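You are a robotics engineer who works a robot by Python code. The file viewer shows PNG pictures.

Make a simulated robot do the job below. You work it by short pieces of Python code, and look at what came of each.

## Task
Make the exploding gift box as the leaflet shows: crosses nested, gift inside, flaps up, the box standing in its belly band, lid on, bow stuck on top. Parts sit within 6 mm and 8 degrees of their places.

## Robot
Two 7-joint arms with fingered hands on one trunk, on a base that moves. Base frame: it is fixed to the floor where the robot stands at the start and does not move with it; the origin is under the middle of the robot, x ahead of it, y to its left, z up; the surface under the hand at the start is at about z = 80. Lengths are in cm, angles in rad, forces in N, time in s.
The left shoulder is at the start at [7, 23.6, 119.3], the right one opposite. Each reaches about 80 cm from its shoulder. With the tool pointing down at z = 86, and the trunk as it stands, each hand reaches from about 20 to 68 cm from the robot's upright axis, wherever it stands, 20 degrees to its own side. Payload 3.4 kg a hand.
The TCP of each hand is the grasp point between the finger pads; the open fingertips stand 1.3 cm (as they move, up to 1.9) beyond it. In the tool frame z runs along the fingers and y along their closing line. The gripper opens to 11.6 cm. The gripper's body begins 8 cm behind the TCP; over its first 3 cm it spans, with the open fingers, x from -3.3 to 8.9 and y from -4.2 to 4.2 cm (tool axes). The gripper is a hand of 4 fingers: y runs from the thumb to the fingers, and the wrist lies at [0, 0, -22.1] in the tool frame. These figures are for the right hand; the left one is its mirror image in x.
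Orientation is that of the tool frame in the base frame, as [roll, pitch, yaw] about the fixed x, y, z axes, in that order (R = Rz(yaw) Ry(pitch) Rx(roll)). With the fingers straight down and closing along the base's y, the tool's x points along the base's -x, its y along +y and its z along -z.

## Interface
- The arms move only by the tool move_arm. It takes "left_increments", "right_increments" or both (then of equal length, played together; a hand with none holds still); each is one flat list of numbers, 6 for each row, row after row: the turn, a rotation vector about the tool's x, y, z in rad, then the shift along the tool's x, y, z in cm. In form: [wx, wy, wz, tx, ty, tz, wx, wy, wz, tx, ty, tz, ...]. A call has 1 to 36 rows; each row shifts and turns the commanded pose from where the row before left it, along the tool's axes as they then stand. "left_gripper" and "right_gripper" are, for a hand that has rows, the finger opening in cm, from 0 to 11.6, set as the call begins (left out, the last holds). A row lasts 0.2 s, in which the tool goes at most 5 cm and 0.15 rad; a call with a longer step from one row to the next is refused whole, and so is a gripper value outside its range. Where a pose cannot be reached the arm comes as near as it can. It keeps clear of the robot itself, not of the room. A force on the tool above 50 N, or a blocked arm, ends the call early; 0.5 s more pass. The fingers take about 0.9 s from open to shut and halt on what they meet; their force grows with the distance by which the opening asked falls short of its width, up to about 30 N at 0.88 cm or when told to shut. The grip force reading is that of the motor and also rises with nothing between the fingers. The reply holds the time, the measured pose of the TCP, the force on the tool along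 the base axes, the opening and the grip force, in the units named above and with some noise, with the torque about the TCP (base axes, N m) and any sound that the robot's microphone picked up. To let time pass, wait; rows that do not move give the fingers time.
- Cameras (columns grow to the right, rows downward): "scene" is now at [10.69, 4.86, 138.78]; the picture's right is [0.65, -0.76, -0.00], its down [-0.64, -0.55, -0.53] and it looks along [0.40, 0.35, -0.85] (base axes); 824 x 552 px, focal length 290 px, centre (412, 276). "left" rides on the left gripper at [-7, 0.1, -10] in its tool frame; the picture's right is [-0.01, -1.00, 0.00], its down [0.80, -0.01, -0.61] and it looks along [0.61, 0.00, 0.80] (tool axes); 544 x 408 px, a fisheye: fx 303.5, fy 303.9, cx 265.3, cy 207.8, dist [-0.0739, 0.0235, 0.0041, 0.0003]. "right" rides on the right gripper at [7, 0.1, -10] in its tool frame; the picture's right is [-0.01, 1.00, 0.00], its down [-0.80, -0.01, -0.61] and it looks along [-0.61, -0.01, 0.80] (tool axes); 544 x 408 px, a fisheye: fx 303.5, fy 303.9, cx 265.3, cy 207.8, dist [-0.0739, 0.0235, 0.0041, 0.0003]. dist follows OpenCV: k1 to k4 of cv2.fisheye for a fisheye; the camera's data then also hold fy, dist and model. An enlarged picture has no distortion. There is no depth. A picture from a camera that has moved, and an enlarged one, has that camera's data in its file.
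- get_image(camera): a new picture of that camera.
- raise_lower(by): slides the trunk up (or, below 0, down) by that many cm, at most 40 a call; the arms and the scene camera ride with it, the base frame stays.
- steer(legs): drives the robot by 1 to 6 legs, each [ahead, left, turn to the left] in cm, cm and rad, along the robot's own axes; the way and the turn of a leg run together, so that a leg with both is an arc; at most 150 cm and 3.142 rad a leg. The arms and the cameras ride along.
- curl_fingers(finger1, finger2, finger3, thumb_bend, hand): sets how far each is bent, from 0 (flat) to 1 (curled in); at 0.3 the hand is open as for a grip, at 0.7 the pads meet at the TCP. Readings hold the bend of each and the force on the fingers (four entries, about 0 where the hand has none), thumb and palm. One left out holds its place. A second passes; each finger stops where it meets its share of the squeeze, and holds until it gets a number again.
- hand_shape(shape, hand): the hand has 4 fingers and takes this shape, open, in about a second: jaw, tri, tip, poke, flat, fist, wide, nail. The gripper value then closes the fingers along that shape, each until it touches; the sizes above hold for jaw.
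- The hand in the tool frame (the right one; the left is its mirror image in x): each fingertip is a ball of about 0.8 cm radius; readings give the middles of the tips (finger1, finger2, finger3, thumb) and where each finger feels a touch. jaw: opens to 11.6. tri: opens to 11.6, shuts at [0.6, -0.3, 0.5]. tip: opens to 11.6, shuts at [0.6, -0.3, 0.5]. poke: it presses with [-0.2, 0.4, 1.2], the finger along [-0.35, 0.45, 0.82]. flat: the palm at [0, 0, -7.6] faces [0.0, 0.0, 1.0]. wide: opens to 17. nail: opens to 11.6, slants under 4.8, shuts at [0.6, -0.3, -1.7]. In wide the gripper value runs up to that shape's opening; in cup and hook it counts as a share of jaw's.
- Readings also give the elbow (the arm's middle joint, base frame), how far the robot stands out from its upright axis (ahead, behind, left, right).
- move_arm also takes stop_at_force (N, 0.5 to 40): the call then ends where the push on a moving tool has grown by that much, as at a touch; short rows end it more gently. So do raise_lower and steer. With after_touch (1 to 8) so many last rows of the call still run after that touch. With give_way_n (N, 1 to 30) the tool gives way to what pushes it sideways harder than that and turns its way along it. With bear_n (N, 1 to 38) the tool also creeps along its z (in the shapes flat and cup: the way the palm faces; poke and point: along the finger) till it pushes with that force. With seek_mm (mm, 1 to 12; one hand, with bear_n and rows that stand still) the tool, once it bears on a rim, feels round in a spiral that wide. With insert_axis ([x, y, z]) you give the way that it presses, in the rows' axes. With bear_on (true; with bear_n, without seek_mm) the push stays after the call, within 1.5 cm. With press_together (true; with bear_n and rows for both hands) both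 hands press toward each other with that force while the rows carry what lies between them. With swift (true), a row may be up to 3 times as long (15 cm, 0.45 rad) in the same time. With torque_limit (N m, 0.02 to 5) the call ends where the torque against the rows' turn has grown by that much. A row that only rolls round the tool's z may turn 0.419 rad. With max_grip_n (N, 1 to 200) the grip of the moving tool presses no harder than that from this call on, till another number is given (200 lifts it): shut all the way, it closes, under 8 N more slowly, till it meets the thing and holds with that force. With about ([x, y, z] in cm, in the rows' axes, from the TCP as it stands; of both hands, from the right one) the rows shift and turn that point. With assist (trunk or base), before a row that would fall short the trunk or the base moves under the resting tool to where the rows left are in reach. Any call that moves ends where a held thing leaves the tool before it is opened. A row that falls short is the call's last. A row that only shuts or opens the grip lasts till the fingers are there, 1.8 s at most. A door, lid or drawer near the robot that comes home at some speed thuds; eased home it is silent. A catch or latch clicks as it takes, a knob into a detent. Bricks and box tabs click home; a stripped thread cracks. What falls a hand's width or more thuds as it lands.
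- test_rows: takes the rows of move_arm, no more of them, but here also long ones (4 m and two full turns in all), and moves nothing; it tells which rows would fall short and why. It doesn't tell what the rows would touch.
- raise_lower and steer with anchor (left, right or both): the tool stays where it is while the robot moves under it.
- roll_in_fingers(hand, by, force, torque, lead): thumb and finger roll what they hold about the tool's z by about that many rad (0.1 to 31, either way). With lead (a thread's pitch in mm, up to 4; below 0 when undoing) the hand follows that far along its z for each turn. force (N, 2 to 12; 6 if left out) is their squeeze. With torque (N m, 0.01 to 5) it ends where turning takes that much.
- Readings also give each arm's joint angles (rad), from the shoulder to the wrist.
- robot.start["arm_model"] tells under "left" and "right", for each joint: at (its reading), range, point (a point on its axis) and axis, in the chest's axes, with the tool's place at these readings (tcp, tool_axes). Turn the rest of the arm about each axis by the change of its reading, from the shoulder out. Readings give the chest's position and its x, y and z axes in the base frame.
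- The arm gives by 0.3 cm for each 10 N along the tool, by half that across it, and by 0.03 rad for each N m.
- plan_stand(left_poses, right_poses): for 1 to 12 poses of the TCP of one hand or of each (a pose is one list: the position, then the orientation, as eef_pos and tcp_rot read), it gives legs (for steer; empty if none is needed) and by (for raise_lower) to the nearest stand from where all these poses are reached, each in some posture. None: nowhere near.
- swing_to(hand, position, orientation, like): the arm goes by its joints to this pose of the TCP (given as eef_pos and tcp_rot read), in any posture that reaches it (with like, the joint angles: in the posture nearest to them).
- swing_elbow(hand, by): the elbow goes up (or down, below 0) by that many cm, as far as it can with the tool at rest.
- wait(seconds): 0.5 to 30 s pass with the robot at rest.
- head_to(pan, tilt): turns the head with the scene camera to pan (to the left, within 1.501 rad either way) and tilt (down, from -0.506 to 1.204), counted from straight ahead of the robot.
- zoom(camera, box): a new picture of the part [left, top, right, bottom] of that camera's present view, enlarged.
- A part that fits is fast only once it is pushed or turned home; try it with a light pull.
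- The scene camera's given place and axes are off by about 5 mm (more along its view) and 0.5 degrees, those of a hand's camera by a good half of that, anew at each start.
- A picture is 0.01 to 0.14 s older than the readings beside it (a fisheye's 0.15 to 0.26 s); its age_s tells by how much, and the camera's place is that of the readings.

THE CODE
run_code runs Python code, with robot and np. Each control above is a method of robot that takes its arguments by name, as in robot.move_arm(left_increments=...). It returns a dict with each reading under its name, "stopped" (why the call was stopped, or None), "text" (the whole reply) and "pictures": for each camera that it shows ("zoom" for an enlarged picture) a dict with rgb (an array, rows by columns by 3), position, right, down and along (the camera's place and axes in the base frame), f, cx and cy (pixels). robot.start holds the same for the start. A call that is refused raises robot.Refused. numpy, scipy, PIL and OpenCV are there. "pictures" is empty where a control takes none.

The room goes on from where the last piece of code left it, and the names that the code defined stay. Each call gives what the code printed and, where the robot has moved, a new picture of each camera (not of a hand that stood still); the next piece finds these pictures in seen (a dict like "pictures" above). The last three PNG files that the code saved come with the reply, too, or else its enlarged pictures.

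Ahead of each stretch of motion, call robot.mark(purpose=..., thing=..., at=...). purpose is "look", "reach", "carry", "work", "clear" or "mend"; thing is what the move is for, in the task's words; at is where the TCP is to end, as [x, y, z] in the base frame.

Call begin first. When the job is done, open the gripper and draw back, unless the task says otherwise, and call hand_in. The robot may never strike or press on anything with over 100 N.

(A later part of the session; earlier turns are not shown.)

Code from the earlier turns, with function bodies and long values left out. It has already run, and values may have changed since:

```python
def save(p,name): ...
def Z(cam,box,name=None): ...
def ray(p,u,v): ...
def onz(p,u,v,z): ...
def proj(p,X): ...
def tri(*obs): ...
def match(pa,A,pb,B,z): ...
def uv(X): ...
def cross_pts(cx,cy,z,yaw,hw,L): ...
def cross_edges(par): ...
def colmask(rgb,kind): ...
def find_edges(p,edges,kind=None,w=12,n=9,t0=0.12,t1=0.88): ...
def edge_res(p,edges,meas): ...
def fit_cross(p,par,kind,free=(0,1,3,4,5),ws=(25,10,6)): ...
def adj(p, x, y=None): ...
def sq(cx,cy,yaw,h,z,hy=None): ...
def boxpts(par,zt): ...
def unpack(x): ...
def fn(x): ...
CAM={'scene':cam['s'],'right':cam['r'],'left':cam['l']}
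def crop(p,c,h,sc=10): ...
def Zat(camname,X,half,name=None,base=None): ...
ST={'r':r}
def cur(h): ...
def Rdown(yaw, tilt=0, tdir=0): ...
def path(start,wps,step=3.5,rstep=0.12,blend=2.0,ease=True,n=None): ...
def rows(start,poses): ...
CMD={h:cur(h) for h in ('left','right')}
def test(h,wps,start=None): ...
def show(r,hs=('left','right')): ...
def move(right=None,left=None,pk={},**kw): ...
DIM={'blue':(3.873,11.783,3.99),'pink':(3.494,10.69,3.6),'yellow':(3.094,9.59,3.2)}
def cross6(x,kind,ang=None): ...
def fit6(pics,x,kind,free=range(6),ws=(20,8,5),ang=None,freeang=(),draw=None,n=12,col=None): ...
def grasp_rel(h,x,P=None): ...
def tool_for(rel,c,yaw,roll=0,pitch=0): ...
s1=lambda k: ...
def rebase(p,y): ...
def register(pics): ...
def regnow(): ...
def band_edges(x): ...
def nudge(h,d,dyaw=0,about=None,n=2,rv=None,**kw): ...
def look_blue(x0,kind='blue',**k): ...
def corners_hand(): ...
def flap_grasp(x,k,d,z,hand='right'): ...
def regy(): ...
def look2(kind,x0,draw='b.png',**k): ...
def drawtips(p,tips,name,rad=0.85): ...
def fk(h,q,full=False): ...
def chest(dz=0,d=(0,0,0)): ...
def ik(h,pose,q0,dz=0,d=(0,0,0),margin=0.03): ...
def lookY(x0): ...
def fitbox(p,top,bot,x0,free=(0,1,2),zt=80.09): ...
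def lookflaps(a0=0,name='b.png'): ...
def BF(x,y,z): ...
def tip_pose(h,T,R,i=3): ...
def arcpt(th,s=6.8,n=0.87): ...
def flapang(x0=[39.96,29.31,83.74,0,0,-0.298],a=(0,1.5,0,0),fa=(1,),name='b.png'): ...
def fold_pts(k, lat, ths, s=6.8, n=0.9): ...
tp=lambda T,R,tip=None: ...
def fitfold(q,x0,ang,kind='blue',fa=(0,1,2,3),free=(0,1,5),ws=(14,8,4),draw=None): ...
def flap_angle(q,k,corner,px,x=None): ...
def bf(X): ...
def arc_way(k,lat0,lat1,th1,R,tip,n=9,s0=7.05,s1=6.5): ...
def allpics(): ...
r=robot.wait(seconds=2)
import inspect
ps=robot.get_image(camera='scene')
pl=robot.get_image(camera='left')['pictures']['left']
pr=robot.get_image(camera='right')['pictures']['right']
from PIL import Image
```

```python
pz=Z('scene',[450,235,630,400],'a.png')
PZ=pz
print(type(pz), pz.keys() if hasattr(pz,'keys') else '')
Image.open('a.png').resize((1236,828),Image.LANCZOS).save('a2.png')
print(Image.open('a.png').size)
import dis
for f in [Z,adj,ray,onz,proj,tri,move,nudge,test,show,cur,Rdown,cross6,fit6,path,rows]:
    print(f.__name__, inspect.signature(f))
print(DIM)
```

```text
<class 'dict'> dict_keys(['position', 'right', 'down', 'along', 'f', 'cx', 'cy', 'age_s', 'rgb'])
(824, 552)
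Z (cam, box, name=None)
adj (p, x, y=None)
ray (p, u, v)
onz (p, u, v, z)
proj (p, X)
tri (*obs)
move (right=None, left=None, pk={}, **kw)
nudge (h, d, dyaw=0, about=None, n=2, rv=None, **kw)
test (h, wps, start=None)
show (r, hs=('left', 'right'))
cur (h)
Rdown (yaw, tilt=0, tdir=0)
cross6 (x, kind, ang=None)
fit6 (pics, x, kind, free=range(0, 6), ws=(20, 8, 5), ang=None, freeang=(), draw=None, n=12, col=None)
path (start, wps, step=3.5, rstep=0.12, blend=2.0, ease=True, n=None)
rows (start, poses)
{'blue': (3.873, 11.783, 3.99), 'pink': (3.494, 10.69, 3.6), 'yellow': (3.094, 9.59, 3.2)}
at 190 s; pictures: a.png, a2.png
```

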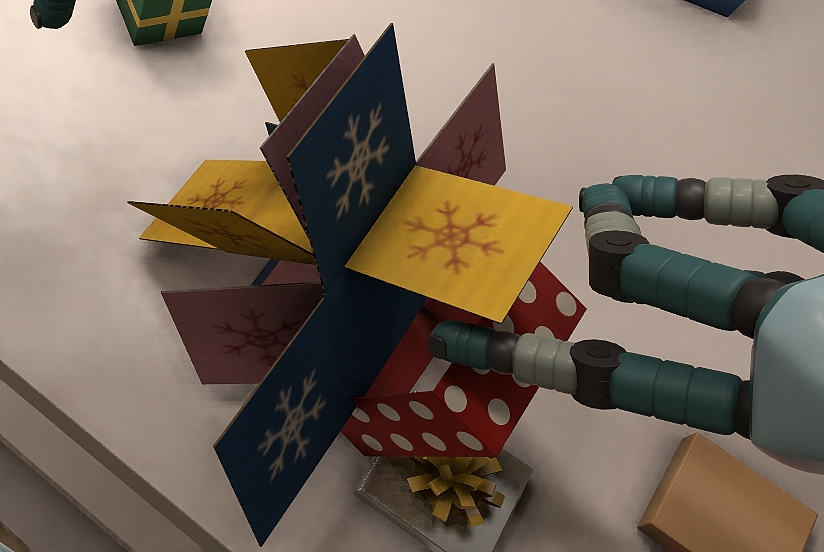

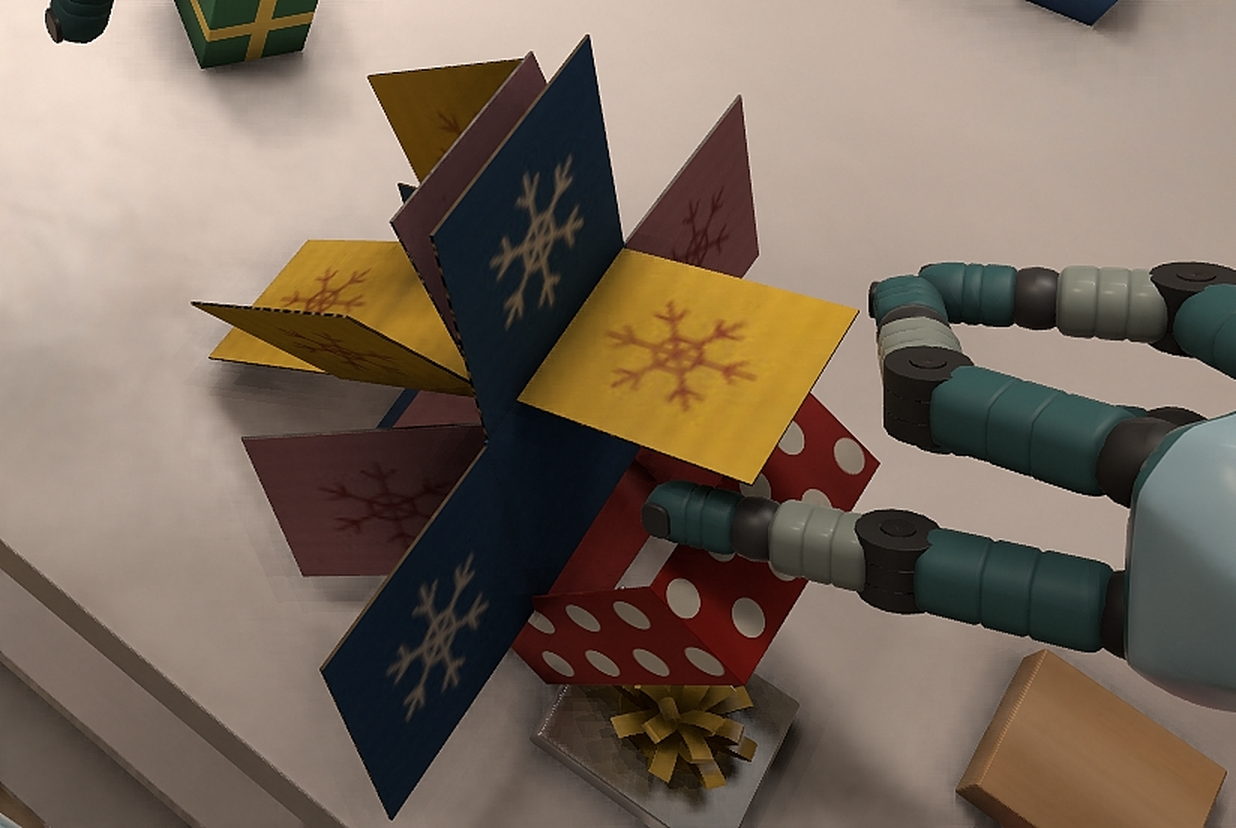

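```python
S={}
S['scene']=robot.zoom(camera='scene',box=[450,235,630,400])['pictures']['zoom']
S['right']=robot.get_image(camera='right')['pictures']['right']
S['left']=robot.get_image(camera='left')['pictures']['left']
for k in S: Image.fromarray(S[k]['rgb']).resize((S[k]['rgb'].shape[1]*3//2 if k=='scene' else 1088,S[k]['rgb'].shape[0]*3//2 if k=='scene' else 816),Image.LANCZOS).save(k+'.png')
print({k:(np.round(S[k]['position'],2),S[k]['f']) for k in S})
print(CAM)
```

```text
{'scene': (array([ 11.81,  13.8 , 126.89]), 968.4), 'right': (array([39.17,  3.16, 93.44]), 303.5), 'left': (array([ 36.41,  42.78, 104.52]), 303.5)}
{'scene': array([-0.131, -0.09 , -0.055, -0.002,  0.004, -0.005]), 'right': array([ 0.01 ,  0.159, -0.08 , -0.003,  0.004, -0.   ]), 'left': array([ 0.17 , -0.129,  0.152,  0.001, -0.   ,  0.001])}
at 195 s; pictures: scene.png, right.png, left.png
```

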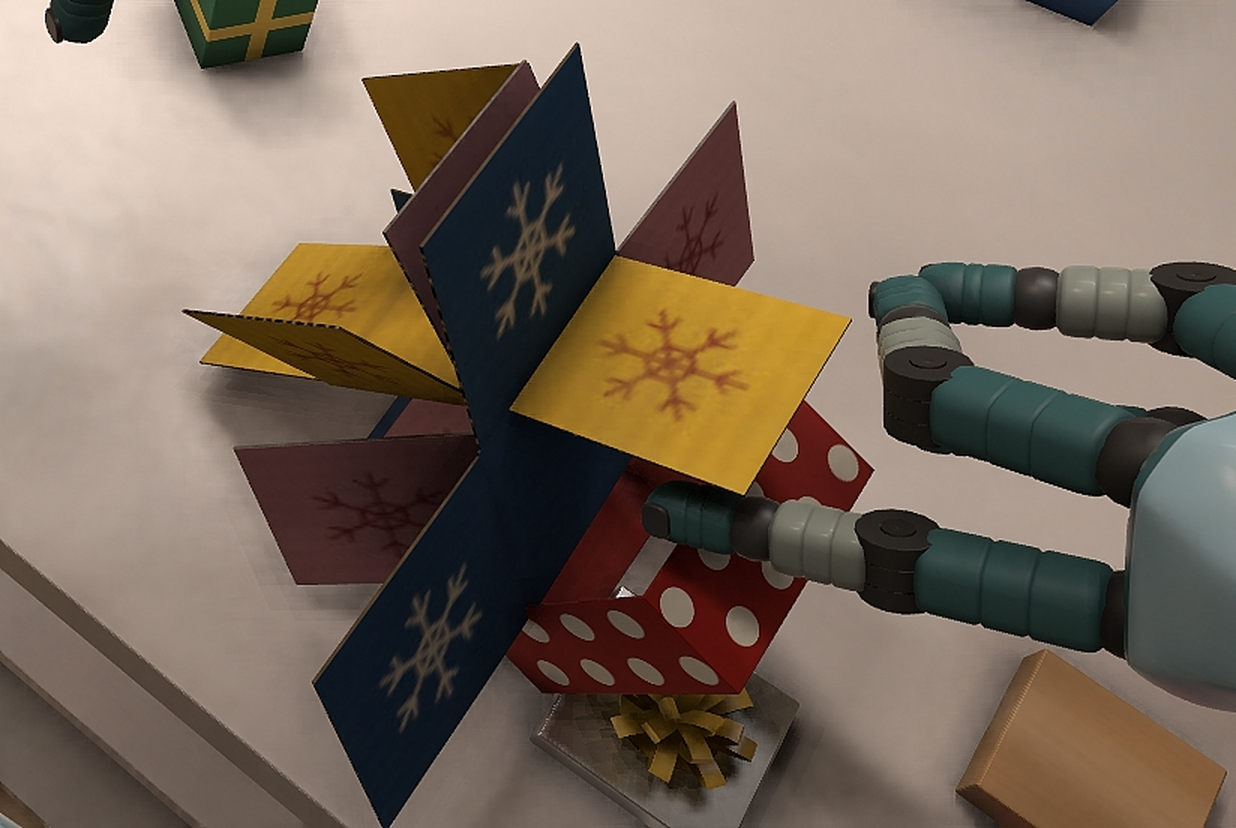

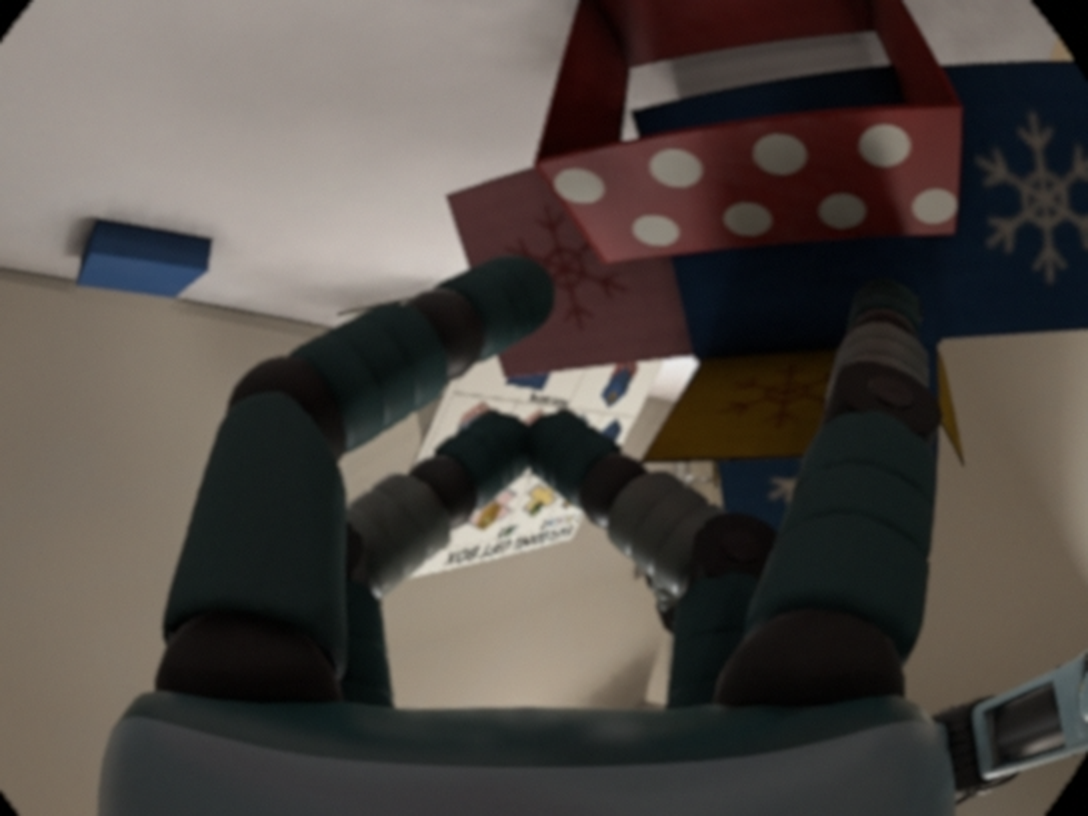

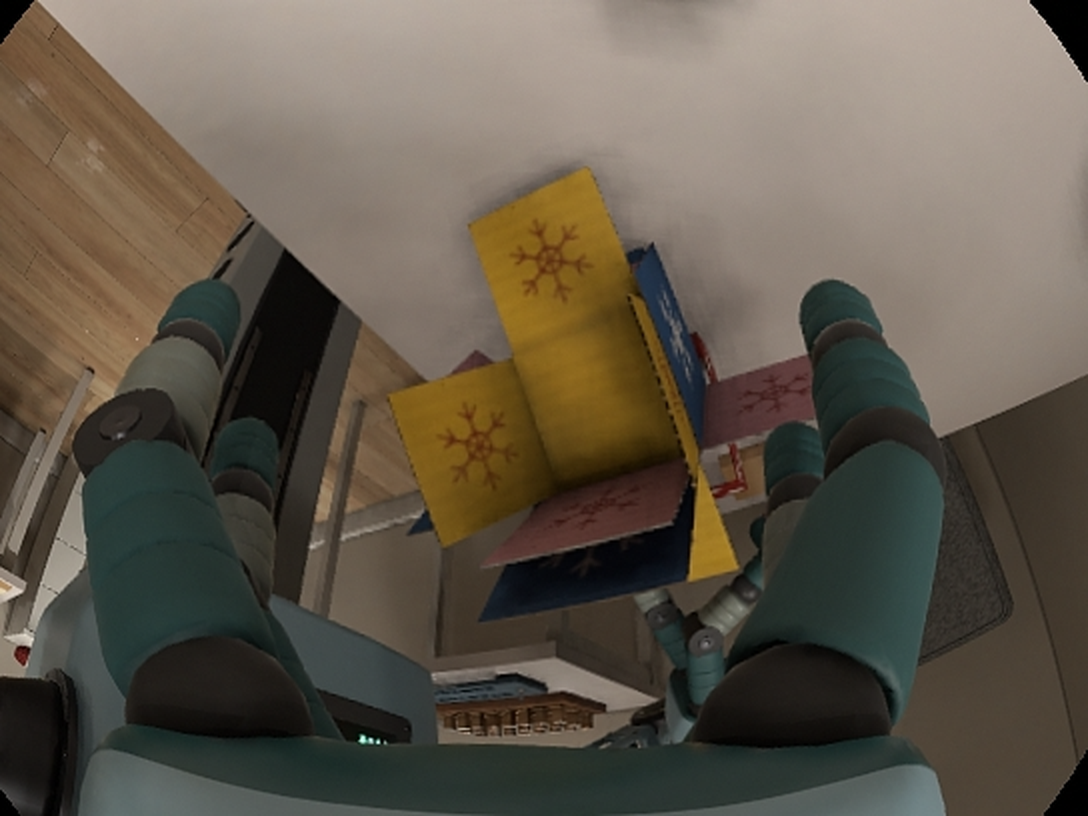

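```python
sc=adj(S['scene'],CAM['scene']); lf=adj(S['left'],CAM['left']); rt=adj(S['right'],CAM['right'])
def s_(u,v): return (sc,(u+.5)/1.5-.5,(v+.5)/1.5-.5)
def l_(u,v): return (lf,(u+.5)/2-.5,(v+.5)/2-.5)
def r_(u,v): return (rt,(u+.5)/2-.5,(v+.5)/2-.5)
pts={'blueC tipD':[s_(577,43),l_(688,581)],'blueC tipB':[s_(422,247),l_(479,620)],
'pinkC tipD':[s_(526,62),l_(677,523)],'pinkC tipB':[s_(384,233),l_(482,567)],
'yelA tipB':[s_(201,362),l_(469,227)],'yelA tipD':[s_(299,244),l_(587,167)],
'yelB tipA':[s_(183,311),l_(389,397)],'yelB tipC':[s_(338,326),l_(443,545)],
'yelD tipA':[s_(362,79),l_(629,294)],'yelD tipC':[s_(520,65),l_(697,480)],
'yelC tipD':[s_(851,320),l_(738,570),r_(645,460)],'yelC tipB':[s_(745,493),r_(963,464)],
'blueD tipA':[s_(391,189),l_(652,242)],
'pinkD tipC':[s_(735,102),r_(505,376)],'pinkD tipA':[s_(753,260),r_(448,196)],
'pinkB tipA':[s_(296,584),l_(476,349)],
'blue CD':[s_(616,255),r_(697,357)],'blue CB':[s_(478,455),r_(940,340)],
'blueB tipC':[s_(314,684),l_(407,534)],
'band CD out':[s_(873,470),r_(538,163)],'band CB out':[s_(740,692),r_(961,107)],'band CB in':[s_(655,594),r_(955,233)],
}
for k,v in pts.items():
    print(k,tri(*v))
```

```text
blueC tipD (array([37.255, 25.674, 97.593]), [0.01, 0.01])
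blueC tipB (array([29.971, 23.185, 97.298]), [0.01, 0.01])
pinkC tipD (array([37.073, 26.549, 95.994]), [0.06, 0.06])
pinkC tipB (array([30.403, 24.463, 95.767]), [0.02, 0.02])
yelA tipB (array([30.201, 28.576, 81.382]), [0.06, 0.06])
yelA tipD (array([35.975, 30.515, 81.548]), [0.04, 0.04])
yelB tipA (array([27.294, 27.409, 89.897]), [0.07, 0.07])
yelB tipC (array([28.494, 23.465, 94.26 ]), [0.01, 0.01])
yelD tipA (array([36.62 , 30.906, 90.608]), [0.08, 0.08])
yelD tipC (array([37.816, 27.015, 94.868]), [0.09, 0.09])
yelC tipD (array([40.007, 16.801, 93.873]), [0.06, 0.06, 0.1])
yelC tipB (array([33.432, 14.757, 94.202]), [0.47, 0.47])
blueD tipA (array([37.856, 29.077, 85.671]), [0.1, 0.1])
pinkD tipC (array([45.522, 24.12 , 90.885]), [0.05, 0.05])
pinkD tipA (array([46.673, 20.867, 84.951]), [0.03, 0.03])
pinkB tipA (array([28.162, 20.716, 81.213]), [0.01, 0.01])
blue CD (array([38.638, 22.104, 90.662]), [0.04, 0.04])
blue CB (array([31.133, 19.546, 90.52 ]), [0.03, 0.03])
blueB tipC (array([23.752, 17.169, 90.144]), [0.01, 0.01])
band CD out (array([41.776, 13.712, 87.946]), [0.06, 0.06])
band CB out (array([33.823, 11.306, 87.988]), [0.06, 0.06])
band CB in (array([33.028, 14.3  , 89.268]), [0.13, 0.13])
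at 195 s; pictures: none, as the robot has not moved
```

```python
am=robot.start['arm_model']
import dis
Ee=np.array([0.947,0.32,0]);Ee/=np.linalg.norm(Ee);Ff=np.array([-Ee[1],Ee[0],0]);Zz=np.array([0,0,1.])
def EF(e,f,z): return e*Ee+f*Ff+z*Zz
def ef(p): return np.round([p@Ee,p@Ff,p[2]],2)
def Rzx(z,x):
    z=np.array(z,float);z/=np.linalg.norm(z);x=np.array(x,float);x-=z*(x@z);x/=np.linalg.norm(x);return np.c_[x,np.cross(z,x),z]
q=np.array(ST['r']['right_joint angles'])
print(fk('right',q)); print(chest()); print(chest(12,(-5,3,0))); print(ik('right',cur('right'),q))
```

```text
(array([ 39.456,  -3.721, -15.041]), array([[-0.334, -0.849,  0.408],
       [-0.559,  0.527,  0.639],
       [-0.758, -0.015, -0.652]]))
(array([  3.23,   6.18, 107.44]), array([[ 0.953, -0.303,  0.002],
       [ 0.303,  0.953,  0.001],
       [-0.002, -0.   ,  1.   ]]))
(array([ -1.77,   9.18, 119.44]), array([[ 0.953, -0.303,  0.002],
       [ 0.303,  0.953,  0.001],
       [-0.002, -0.   ,  1.   ]]))
(array([ 0.751,  0.909, -0.79 ,  2.462,  1.07 , -1.155, -1.281]), np.float64(5.229238135656666e-06))
at 195 s; pictures: none, as the robot has not moved
```

```python
rng=np.random.default_rng(0)
def marg(h,q):
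    rg=np.array(am[h]['range']);return np.minimum(q-rg[:,0],rg[:,1]-q)
def bestik(h,pose,dz=0,d=(0,0,0),n=14,seeds=()):
    rg=np.array(am[h]['range']);out=[]
    for q0 in list(seeds)+[np.array([0.6,0.5,-0.3,1.7,0,0,0])+rng.normal(size=7)*[.6,.5,.7,.4,1.2,1.0,1.5] for _ in range(n)]:
        q0=np.clip(q0,rg[:,0]+.3,rg[:,1]-.3)
        for m in (0.35,0.15,0.03):
            q,e=ik(h,pose,q0,dz,d,margin=m)
            if e<0.05: out.append((round(marg(h,q).min(),2),np.round(q,2)));break
    out.sort(key=lambda t:-t[0]);return out
d2r=np.pi/180
def Rpin(a): return Rzx(-np.sin(a)*Ff-np.cos(a)*Zz,-Ee)
P1=(EF(39.8,10.1,94.9),Rpin(20*d2r)); P2=(EF(42,15,98),Rpin(-20*d2r))
def Rl(pitch,camtop=True,ye=0): 
    z=-np.cos(pitch)*Ff-np.sin(pitch)*Zz+ye*Ee
    return Rzx(z,-Zz if camtop else Zz)
for dz,d in [(12,(0,0,0)),(12,-6*U3+8*V3) if 'U3' in globals() else (12,-6*Ee+8*Ff),(12,-10*Ee+8*Ff),(18,-4*Ee+8*Ff)]:
    print('stand',dz,np.round(d,1))
    for nm,h,P in [('P1','right',P1),('P2','right',P2),('L top','left',(EF(38,21,95),Rl(0.5,True,0.25))),('L top out','left',(EF(38,33,93),Rl(0.5,True,0.25))),('L under','left',(EF(38,21,95),Rl(0.5,False,0.25)))]:
        o_=bestik(h,P,dz,d,n=8);print(' ',nm,o_[:2])
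```

```text
stand 12 [0 0 0]
  P1 [(np.float64(0.15), array([ 1.51, -0.15, -1.64,  1.47,  1.53, -1.86,  0.04])), (np.float64(0.15), array([ 1.51, -0.15, -1.64,  1.47,  1.53, -1.86,  0.04]))]
  P2 [(np.float64(0.62), array([ 1.65,  0.22, -1.66,  1.79,  1.64, -1.13, -0.02])), (np.float64(0.51), array([ 1.24,  0.18, -1.29,  1.79,  1.31, -1.5 , -0.06]))]
  L top [(np.float64(0.16), array([-0.48,  2.2 , -0.38,  2.36,  0.82,  0.59,  1.86])), (np.float64(0.16), array([-0.32,  2.01, -0.46,  2.36, -2.69, -0.48, -0.98]))]
  L top out [(np.float64(0.48), array([-0.16,  2.01, -0.77,  2.04,  0.29,  0.87,  2.19])), (np.float64(0.4), array([ 0.72,  1.85, -1.43,  2.04, -0.2 ,  0.86,  2.6 ]))]
  L under [(np.float64(0.16), array([-0.44,  0.34,  0.39,  2.36,  1.53, -1.54, -2.65])), (np.float64(0.16), array([-0.6 ,  0.68,  0.35,  2.36, -1.43,  1.2 ,  0.48]))]
stand 12 [-8.2  5.7  0. ]
  P1 [(np.float64(0.35), array([ 1.73,  0.08, -1.85,  1.56,  1.69, -1.66, -0.14])), (np.float64(0.35), array([ 1.73,  0.08, -1.85,  1.56,  1.69, -1.66, -0.14]))]
  P2 [(np.float64(0.45), array([ 1.17,  0.38, -1.15,  1.77,  1.36, -1.55, -0.31])), (np.float64(0.4), array([ 1.11,  0.35, -1.09,  1.77,  1.3 , -1.61, -0.33]))]
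  L top [(np.float64(0.27), array([-0.16,  0.54, -0.05,  2.25,  1.38, -1.22,  0.71])), (np.float64(0.27), array([-0.14,  0.72, -0.13,  2.25,  1.47, -1.06,  0.74]))]
  L top out [(np.float64(0.46), array([-0.36,  0.79,  0.24,  2.06,  1.81, -1.22,  0.37])), (np.float64(0.46), array([-0.37,  0.81,  0.23,  2.06,  1.82, -1.2 ,  0.37]))]
  L under [(np.float64(0.27), array([-0.06,  0.97, -0.29,  2.25,  1.61, -0.82, -2.39])), (np.float64(0.27), array([-0.16,  0.57, -0.07,  2.25, -1.74,  1.19,  0.72]))]
stand 12 [-12.    4.4   0. ]
  P1 [(np.float64(0.35), array([ 1.72,  0.04, -1.86,  1.38,  1.68, -1.66, -0.28])), (np.float64(0.35), array([ 1.72,  0.04, -1.86,  1.38,  1.68, -1.66, -0.28]))]
  P2 [(np.float64(0.4), array([ 1.14,  0.29, -1.06,  1.58,  1.29, -1.61, -0.45])), (np.float64(0.35), array([ 1.83,  0.35, -1.9 ,  1.58, -1.16,  1.02,  2.65]))]
  L top [(np.float64(0.41), array([ 0.36,  1.11, -0.7 ,  2.1 ,  1.81, -0.67,  0.68])), (np.float64(0.41), array([ 0.63,  1.2 , -1.01,  2.1 , -1.18,  0.54, -2.53]))]
  L top out [(np.float64(0.59), array([-0.14,  0.71,  0.14,  1.92,  1.73, -1.31,  0.4 ])), (np.float64(0.35), array([-0.04,  0.34,  0.32,  1.92,  1.45, -1.66,  0.41]))]
  L under [(np.float64(0.41), array([ 0.43,  1.14, -0.79,  2.1 , -1.28,  0.63,  0.66])), (np.float64(0.41), array([ 0.53,  1.18, -0.9 ,  2.1 , -1.23,  0.58,  0.64]))]
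stand 18 [-6.4  6.3  0. ]
  P1 [(np.float64(0.35), array([ 1.53,  0.09, -1.83,  1.6 ,  1.5 , -1.66, -0.07])), (np.float64(0.35), array([ 1.53,  0.09, -1.83,  1.6 ,  1.5 , -1.66, -0.07]))]
  P2 [(np.float64(0.51), array([ 1.01,  0.4 , -1.17,  1.83,  1.21, -1.5 , -0.32])), (np.float64(0.37), array([ 0.85,  0.33, -1.  ,  1.83,  1.08, -1.64, -0.38]))]
  L top [(np.float64(0.33), array([-0.31,  0.23,  0.05,  2.18,  1.23, -1.38,  0.45])), (np.float64(0.33), array([ 0.56,  1.29, -1.23,  2.18,  2.07, -0.32,  0.34]))]
  L top out [(np.float64(0.53), array([-0.45,  0.73,  0.18,  1.98,  1.79, -1.17,  0.19])), (np.float64(0.53), array([-0.5 ,  1.02,  0.05,  1.98,  2.05, -0.92,  0.08]))]
  L under [(np.float64(0.33), array([-0.27,  0.74, -0.19,  2.18,  1.49, -0.92, -2.59])), (np.float64(0.33), array([ 1.03,  1.3 , -1.73,  2.18, -0.74,  0.23,  0.07]))]
at 195 s; pictures: none, as the robot has not moved
```

```python
CMD['right']=cur('right');CMD['left']=cur('left')
p,R=CMD['right']
robot.mark(purpose='mend',thing='tangled crosses',at=list(p-4.5*Ff+0.5*Zz))
r=move(right=[(p-4.5*Ff+0.5*Zz,R)],pk=dict(step=2.5))
robot.mark(purpose='mend',thing='tangled crosses',at=list(p-4.5*Ff+14.5*Zz))
r=robot.raise_lower(by=14);ST['r']=r
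robot.mark(purpose='mend',thing='tangled crosses',at=list(p-4.5*Ff+14.5*Zz-10*Ee+6*Ff))
r=robot.steer(legs=[[-10,6,0]]);ST['r']=r
show(r);print(r['robot x, y, heading'],r['chest position'],r['stopped'])
CMD['right']=cur('right');CMD['left']=cur('left')
q0=np.array(r['left_joint angles'])
PL=(EF(37,35,104),Rl(0.5,True,0.25))
o_=bestik('left',PL,n=12)
for m,q1 in o_[:6]:
    c,C=chest();tr=np.array([ef(c+C@fk('left',q0+(q1-q0)*t)[0]) for t in np.linspace(0,1,7)])
    print(m,q1,tr.tolist())
```

```text
t 196.0 stopped None
right pos [43.48, 10.82, 92.73] rot [-3.123, 0.857, -1.804] F [0.0, -0.3, 0.0] T [0.02, 0.0, 0.0] w 6.47 gf 0.1 ff [0.0, 0.0, 0.0, 0.0, 0.1, 0.0]
   tips [[1.95, 7.77, 0.11], [-1.9, 0.51, 0.28], [-1.88, -0.77, 0.28], [1.91, -0.28, 0.18]] q [0.672, 1.138, -0.654, 2.499, 1.267, -1.028, -1.4] elbow [33.74, -34.14, 98.82]
  + right joints allow a turn about the tool's z of : [4.887, -1.571]
t 200.8 stopped None
left pos [23.07, 36.45, 110.57] rot [3.141, -0.25, -1.816] F [-0.2, -1.0, 0.1] T [0.02, 0.0, 0.01] w 11.53 gf 0.0 ff [0.1, 0.0, 0.1, 0.1, 0.1, 0.1]
   tips [[-1.96, 6.56, 0.45], [1.91, 6.62, 0.48], [1.9, -6.8, 0.39], [-1.87, -6.54, 0.51]] q [-0.564, 2.293, 0.757, 2.03, -0.763, 1.295, 0.244] elbow [-3.11, 55.21, 137.03]
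right pos [32.32, 13.16, 106.69] rot [-3.125, 0.857, -1.806] F [-0.1, 0.8, -0.4] T [0.0, 0.01, -0.01] w 6.47 gf 0.1 ff [0.1, 0.0, 0.1, 0.0, 0.0, 0.0]
   tips [[1.95, 7.77, 0.11], [-1.9, 0.51, 0.28], [-1.88, -0.77, 0.28], [1.91, -0.28, 0.18]] q [0.654, 1.129, -0.634, 2.499, 1.265, -1.042, -1.405] elbow [22.35, -31.7, 112.42]
[-8.09, 9.0, 0.307] [-7.94, 8.68, 121.39] None
0.51 [-0.32  1.11  0.36  2.    2.13 -1.2   0.44] [[33.18, 26.98, 110.62], [36.93, 19.72, 118.69], [45.83, 23.67, 128.25], [53.46, 36.08, 128.59], [54.39, 45.35, 118.11], [47.93, 43.58, 106.38], [37.1, 35.16, 104.03]]
0.51 [-0.15  0.86  0.36  2.    1.91 -1.42  0.55] [[33.18, 26.98, 110.62], [38.26, 20.54, 120.03], [47.16, 26.76, 130.9], [53.66, 41.37, 131.13], [53.95, 50.46, 119.26], [47.89, 46.12, 106.47], [37.1, 35.17, 103.77]]
0.38 [-0.28  2.19 -0.35  2.    0.41  0.87  2.48] [[33.18, 26.98, 110.62], [31.71, 27.06, 109.07], [31.25, 27.14, 108.17], [31.86, 27.65, 107.55], [33.36, 28.97, 106.85], [35.32, 31.42, 105.76], [37.19, 35.14, 104.06]]
0.35 [-0.24  1.    0.35  2.   -1.11  1.29 -2.65] [[33.18, 26.98, 110.62], [34.89, 30.7, 111.09], [35.87, 33.9, 110.66], [36.36, 36.18, 109.43], [36.6, 37.24, 107.65], [36.8, 36.91, 105.66], [37.1, 35.13, 103.89]]
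0.35 [-0.01  0.61  0.42  2.    1.73 -1.66  0.61] [[33.18, 26.98, 110.62], [39.48, 21.23, 121.75], [48.07, 30.03, 134.19], [53.15, 47.05, 133.88], [52.86, 55.63, 120.13], [47.48, 48.39, 106.57], [37.1, 35.21, 104.05]]
0.35 [-0.24  1.    0.35  2.   -1.11  1.29 -2.65] [[33.18, 26.98, 110.62], [34.89, 30.7, 111.09], [35.87, 33.9, 110.66], [36.36, 36.18, 109.43], [36.6, 37.24, 107.65], [36.8, 36.91, 105.66], [37.1, 35.13, 103.89]]
at 201 s; pictures: scene, right, left
```

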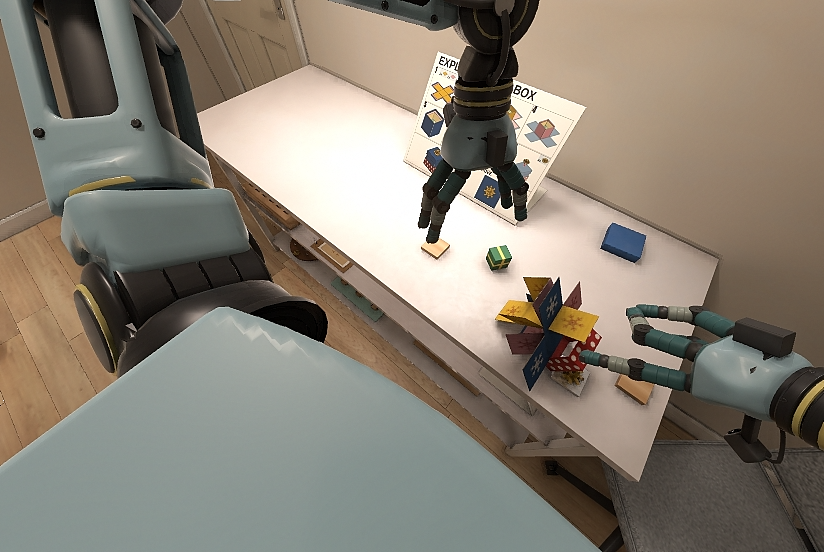

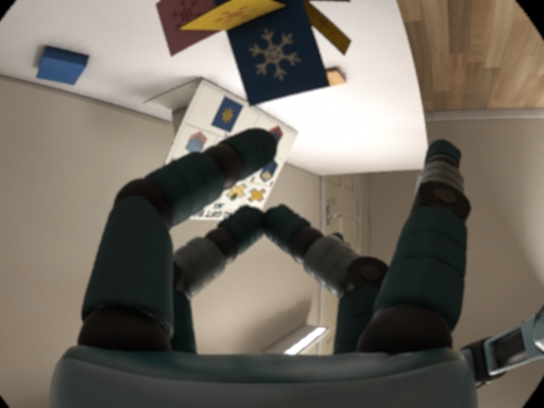

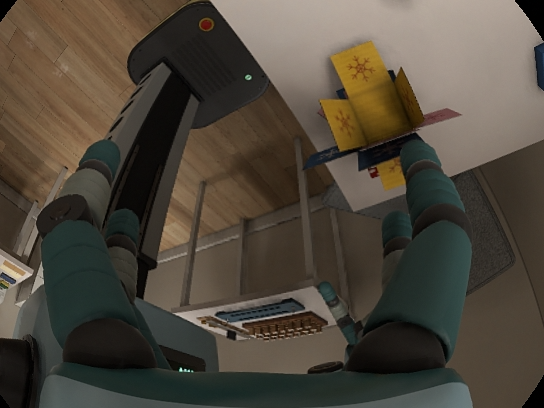

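```python
WR=[(EF(38,9,106),Rzx(-np.sin(5*d2r)*Ff-np.cos(5*d2r)*Zz,-Ee*np.cos(.3)-Ff*np.sin(.3))),(EF(39.2,12.4,102.5),Rpin(20*d2r))]
WL=[(EF(37,34,101),Rl(0.55,True,0.25))]
print(test('right',WR+[P1,P2]))
print(test('left',WL+[(EF(38,21,95),Rl(0.5,True,0.25)),(EF(38,33,93),Rl(0.5,True,0.25))]))
robot.mark(purpose='mend',thing='tangled crosses',at=list(WR[-1][0]))
r=move(right=WR,left=WL,right_gripper=8.0,left_gripper=5.0)
def snap(box=[480,255,640,405],hands=('right','left')):
    S={}
    S['scene']=robot.zoom(camera='scene',box=box)['pictures']['zoom']
    for h in hands: S[h]=robot.get_image(camera=h)['pictures'][h]
    for k in S:
        a=S[k]['rgb'];Image.fromarray(a).resize((a.shape[1]*3//2,a.shape[0]*3//2) if k=='scene' else (1088,816),Image.LANCZOS).save(k+'.png')
    global sc,lf,rt
    sc=adj(S['scene'],CAM['scene'])
    if 'left' in S: lf=adj(S['left'],CAM['left'])
    if 'right' in S: rt=adj(S['right'],CAM['right'])
    return S
S=snap()
```

```text
every row is in reach
right fingertips at the last pose, as now bent (base frame): [[30.8, 34.0, 100.7], [36.5, 28.9, 98.1], [36.9, 27.8, 97.6], [33.2, 26.9, 97.8]]
None
every row is in reach
left fingertips at the last pose, as now bent (base frame): [[31.5, 46.2, 94.5], [30.5, 47.6, 91.1], [19.5, 40.1, 91.1], [20.6, 38.7, 94.4]]
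None
t 211.1 stopped None
right pos [33.03, 24.58, 102.49] rot [-2.792, -0.002, -2.811] F [0.4, -0.1, -0.3] T [0.03, 0.0, 0.04] w 8.16 gf 0.1 ff [0.1, 0.0, 0.0, 0.0, 0.0, 0.0]
   tips [[1.93, 4.82, 0.49], [-1.89, 4.81, 0.49], [-1.97, -4.84, 0.46], [1.89, -4.77, 0.56]] q [1.716, -0.068, -1.681, 1.279, 1.655, -1.834, -0.271] elbow [29.91, 1.07, 125.18]
left pos [24.12, 44.05, 100.93] rot [3.138, 1.041, 2.177] F [-0.7, -0.8, -0.1] T [0.03, -0.01, -0.04] w 5.02 gf 0.1 ff [0.1, 0.0, 0.0, 0.1, 0.0, 0.1]
   tips [[-1.85, 3.38, 0.39], [1.84, 3.3, 0.52], [1.86, -3.26, 0.4], [-1.85, -3.3, 0.47]] q [-0.337, 1.114, 0.288, 2.037, -1.091, 1.131, -2.705] elbow [-17.13, 56.74, 109.63]
  + left joints allow a turn about the tool's z of : [0.349, -5.934]
  + right joints allow a turn about the tool's z of : [3.316, -2.618]
at 212 s; pictures: scene, right, left, scene.png, right.png, left.png
```

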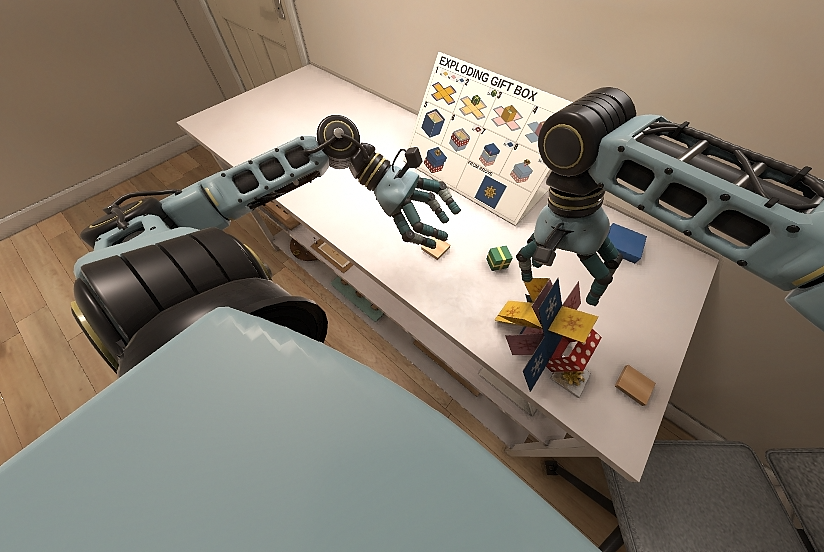

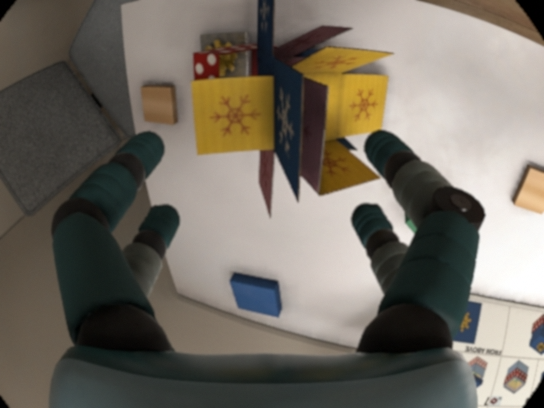

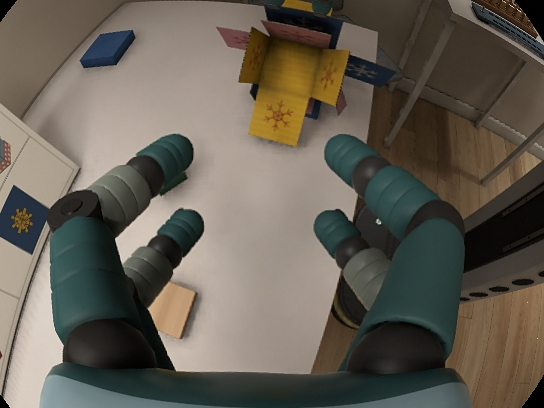

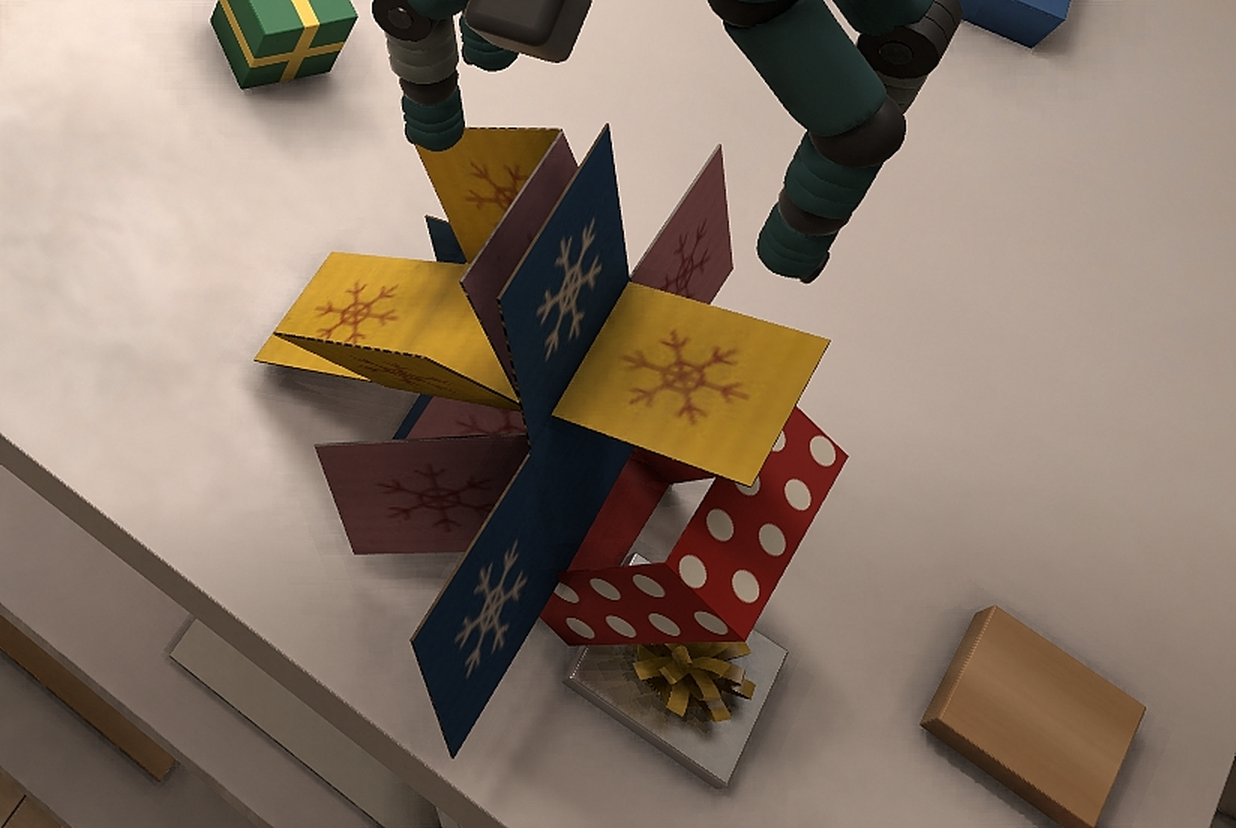

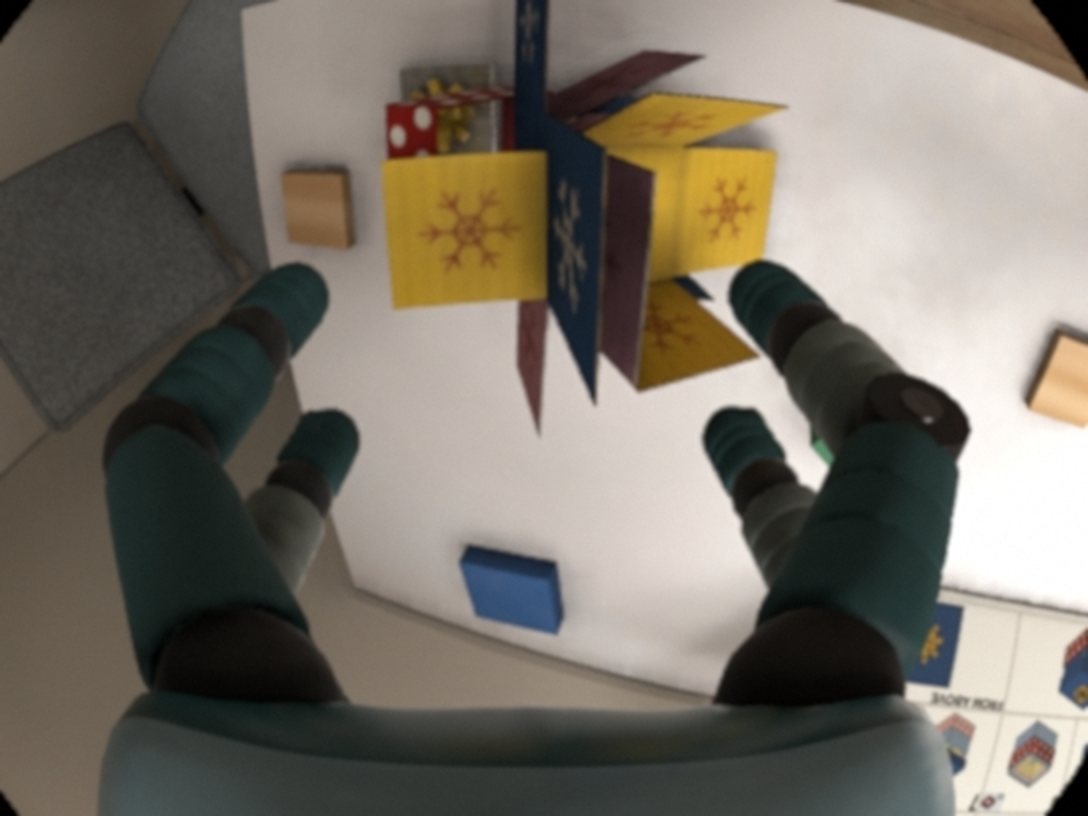

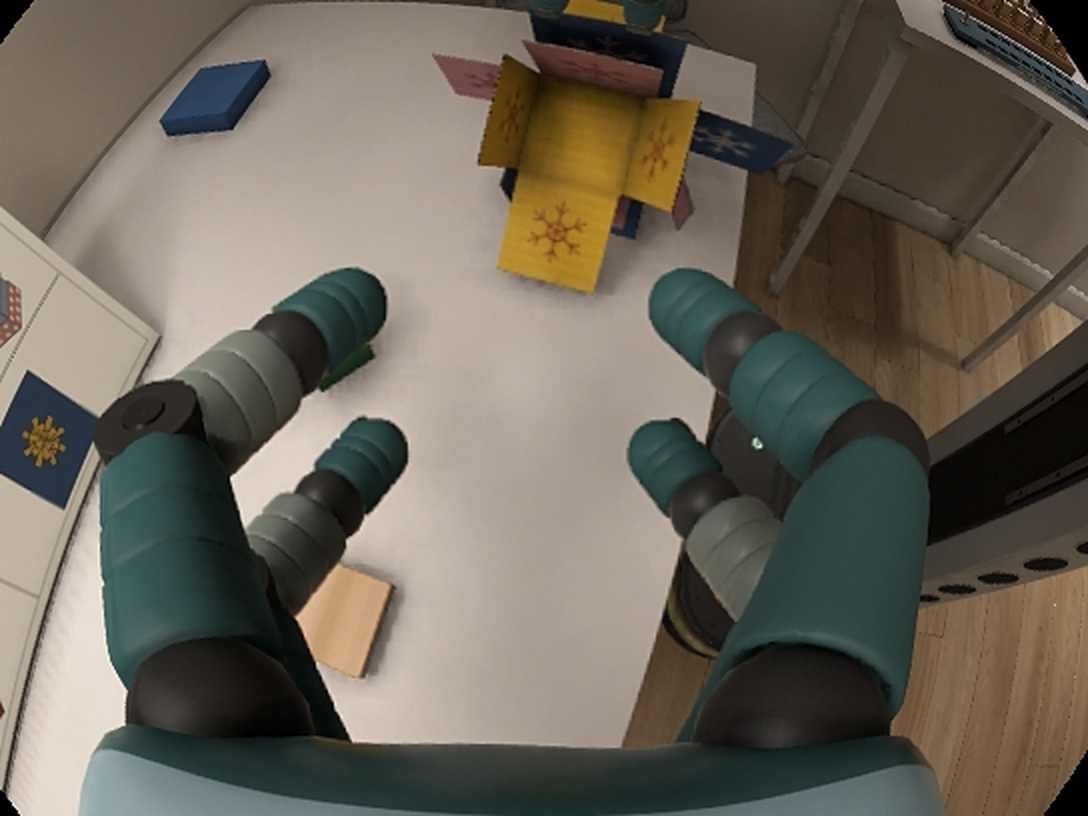

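```python
pts={'blueC tipD':[s_(608,123),r_(596,405)],'blueC tipB':[s_(498,298),r_(606,148)],
'pinkC tipD':[s_(561,128),r_(639,390)],'pinkC tipB':[s_(461,281),r_(654,172),l_(664,68)],
'yelA tipB':[s_(254,360),r_(776,152),l_(593,293)],'yelA tipD':[s_(331,252),l_(499,267)],
'yelB tipA':[s_(273,334),r_(788,106),l_(672,211)],'yelB tipC':[s_(424,355),r_(651,94),l_(700,101)],
'yelD tipA':[r_(758,356),l_(479,164)],
'yelC tipD':[s_(830,341),r_(393,308)],'yelC tipB':[s_(752,486),r_(383,160)],
'yelC slotD':[s_(630,281),r_(546,299)],'yelC slotB':[s_(553,413),r_(545,151)],
'blueD tip':[s_(426,216),r_(713,299)],
'pinkD tipC':[s_(720,145),r_(539,436),l_(433,55)],
'pinkB tipC':[s_(316,445),r_(704,57)],
'band CB out':[s_(746,641),r_(387,104)],'band CB in':[s_(669,564),r_(437,101)],
}
for k,v in pts.items():
    X,e=tri(*v);print(k,ef(X),e)
```

```text
blueC tipD [42.96 12.79 97.84] [0.02, 0.02]
blueC tipB [35.39 12.59 97.36] [0.05, 0.05]
pinkC tipD [43.53 13.77 95.78] [0.03, 0.03]
pinkC tipB [36.19 13.64 95.83] [0.06, 0.09, 0.06]
yelA tipB [37.49 17.77 81.18] [0.06, 0.12, 0.09]
yelA tipD [43.4  17.9  81.71] [0.05, 0.05]
yelB tipA [34.22 17.48 89.76] [0.04, 0.05, 0.03]
yelB tipC [34.15 13.23 94.13] [0.1, 0.12, 0.1]
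yelD tipA [44.25 17.81 90.42] [0.12, 0.12]
yelC tipD [43.08  3.52 94.05] [0.03, 0.03]
yelC tipB [37.05  3.47 93.67] [0.01, 0.01]
yelC slotD [43.34  8.92 90.91] [0.05, 0.05]
yelC slotB [37.09  8.81 90.89] [0.04, 0.04]
blueD tip [44.01 15.59 86.7 ] [0.07, 0.07]
pinkD tipC [50.6   8.72 90.87] [0.09, 0.12, 0.15]
pinkB tipC [33.01 14.17 86.99] [0.07, 0.07]
band CB out [35.66  0.08 87.94] [0.0, 0.0]
band CB in [35.43  3.54 89.57] [0.1, 0.1]
at 212 s; pictures: none, as the robot has not moved
```

```python
G=EF(39.7,10.35,94.85)
robot.mark(purpose='mend',thing='pink and blue crosses',at=list(G))
r=move(right=[(G,Rpin(20*d2r))],pk=dict(step=2.0))
r=robot.move_arm(right_increments=[0]*12,right_gripper=0,max_grip_n=12);ST['r']=r;show(r,('right',))
S=snap()
```

```text
t 214.4 stopped None
right pos [34.23, 22.67, 95.0] rot [-2.792, -0.002, -2.811] F [-0.2, 0.2, 0.2] T [-0.01, 0.01, 0.0] w 8.16 gf 0.1 ff [0.1, 0.1, 0.1, 0.0, 0.0, 0.0]
   tips [[1.93, 4.82, 0.49], [-1.89, 4.81, 0.49], [-1.97, -4.84, 0.46], [1.89, -4.77, 0.56]] q [1.62, -0.017, -1.796, 1.323, 1.587, -1.7, -0.267] elbow [30.44, -0.34, 121.97]
  + right joints allow a turn about the tool's z of : [3.142, -2.618]
t 217.9 stopped None
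right pos [34.2, 22.63, 95.03] rot [-2.792, -0.002, -2.811] F [0.1, -0.2, -0.3] T [0.0, -0.02, 0.01] w 0.42 gf 11.7 ff [5.6, 9.0, 8.7, 0.0, 6.1, 0.0]
   tips [[1.89, 1.27, 0.19], [-1.86, 0.75, 0.25], [-1.94, -0.59, 0.31], [1.91, 0.03, 0.21]] q [1.621, -0.016, -1.796, 1.326, 1.587, -1.7, -0.265] elbow [30.57, -0.46, 122.13]
  + left_mean force : [0.01, 0.08, -0.09]
  + right_mean force : [0.04, -0.11, -0.05]
  + right_touch : [[1.88, 0.82, 0.23], [-1.75, 0.23, 0.25], [-1.83, -0.09, 0.28], [1.81, 0.44, 0.21]]
  + right joints allow a turn about the tool's z of : [3.142, -2.618]
at 219 s; pictures: scene, right, scene.png, right.png, left.png
```

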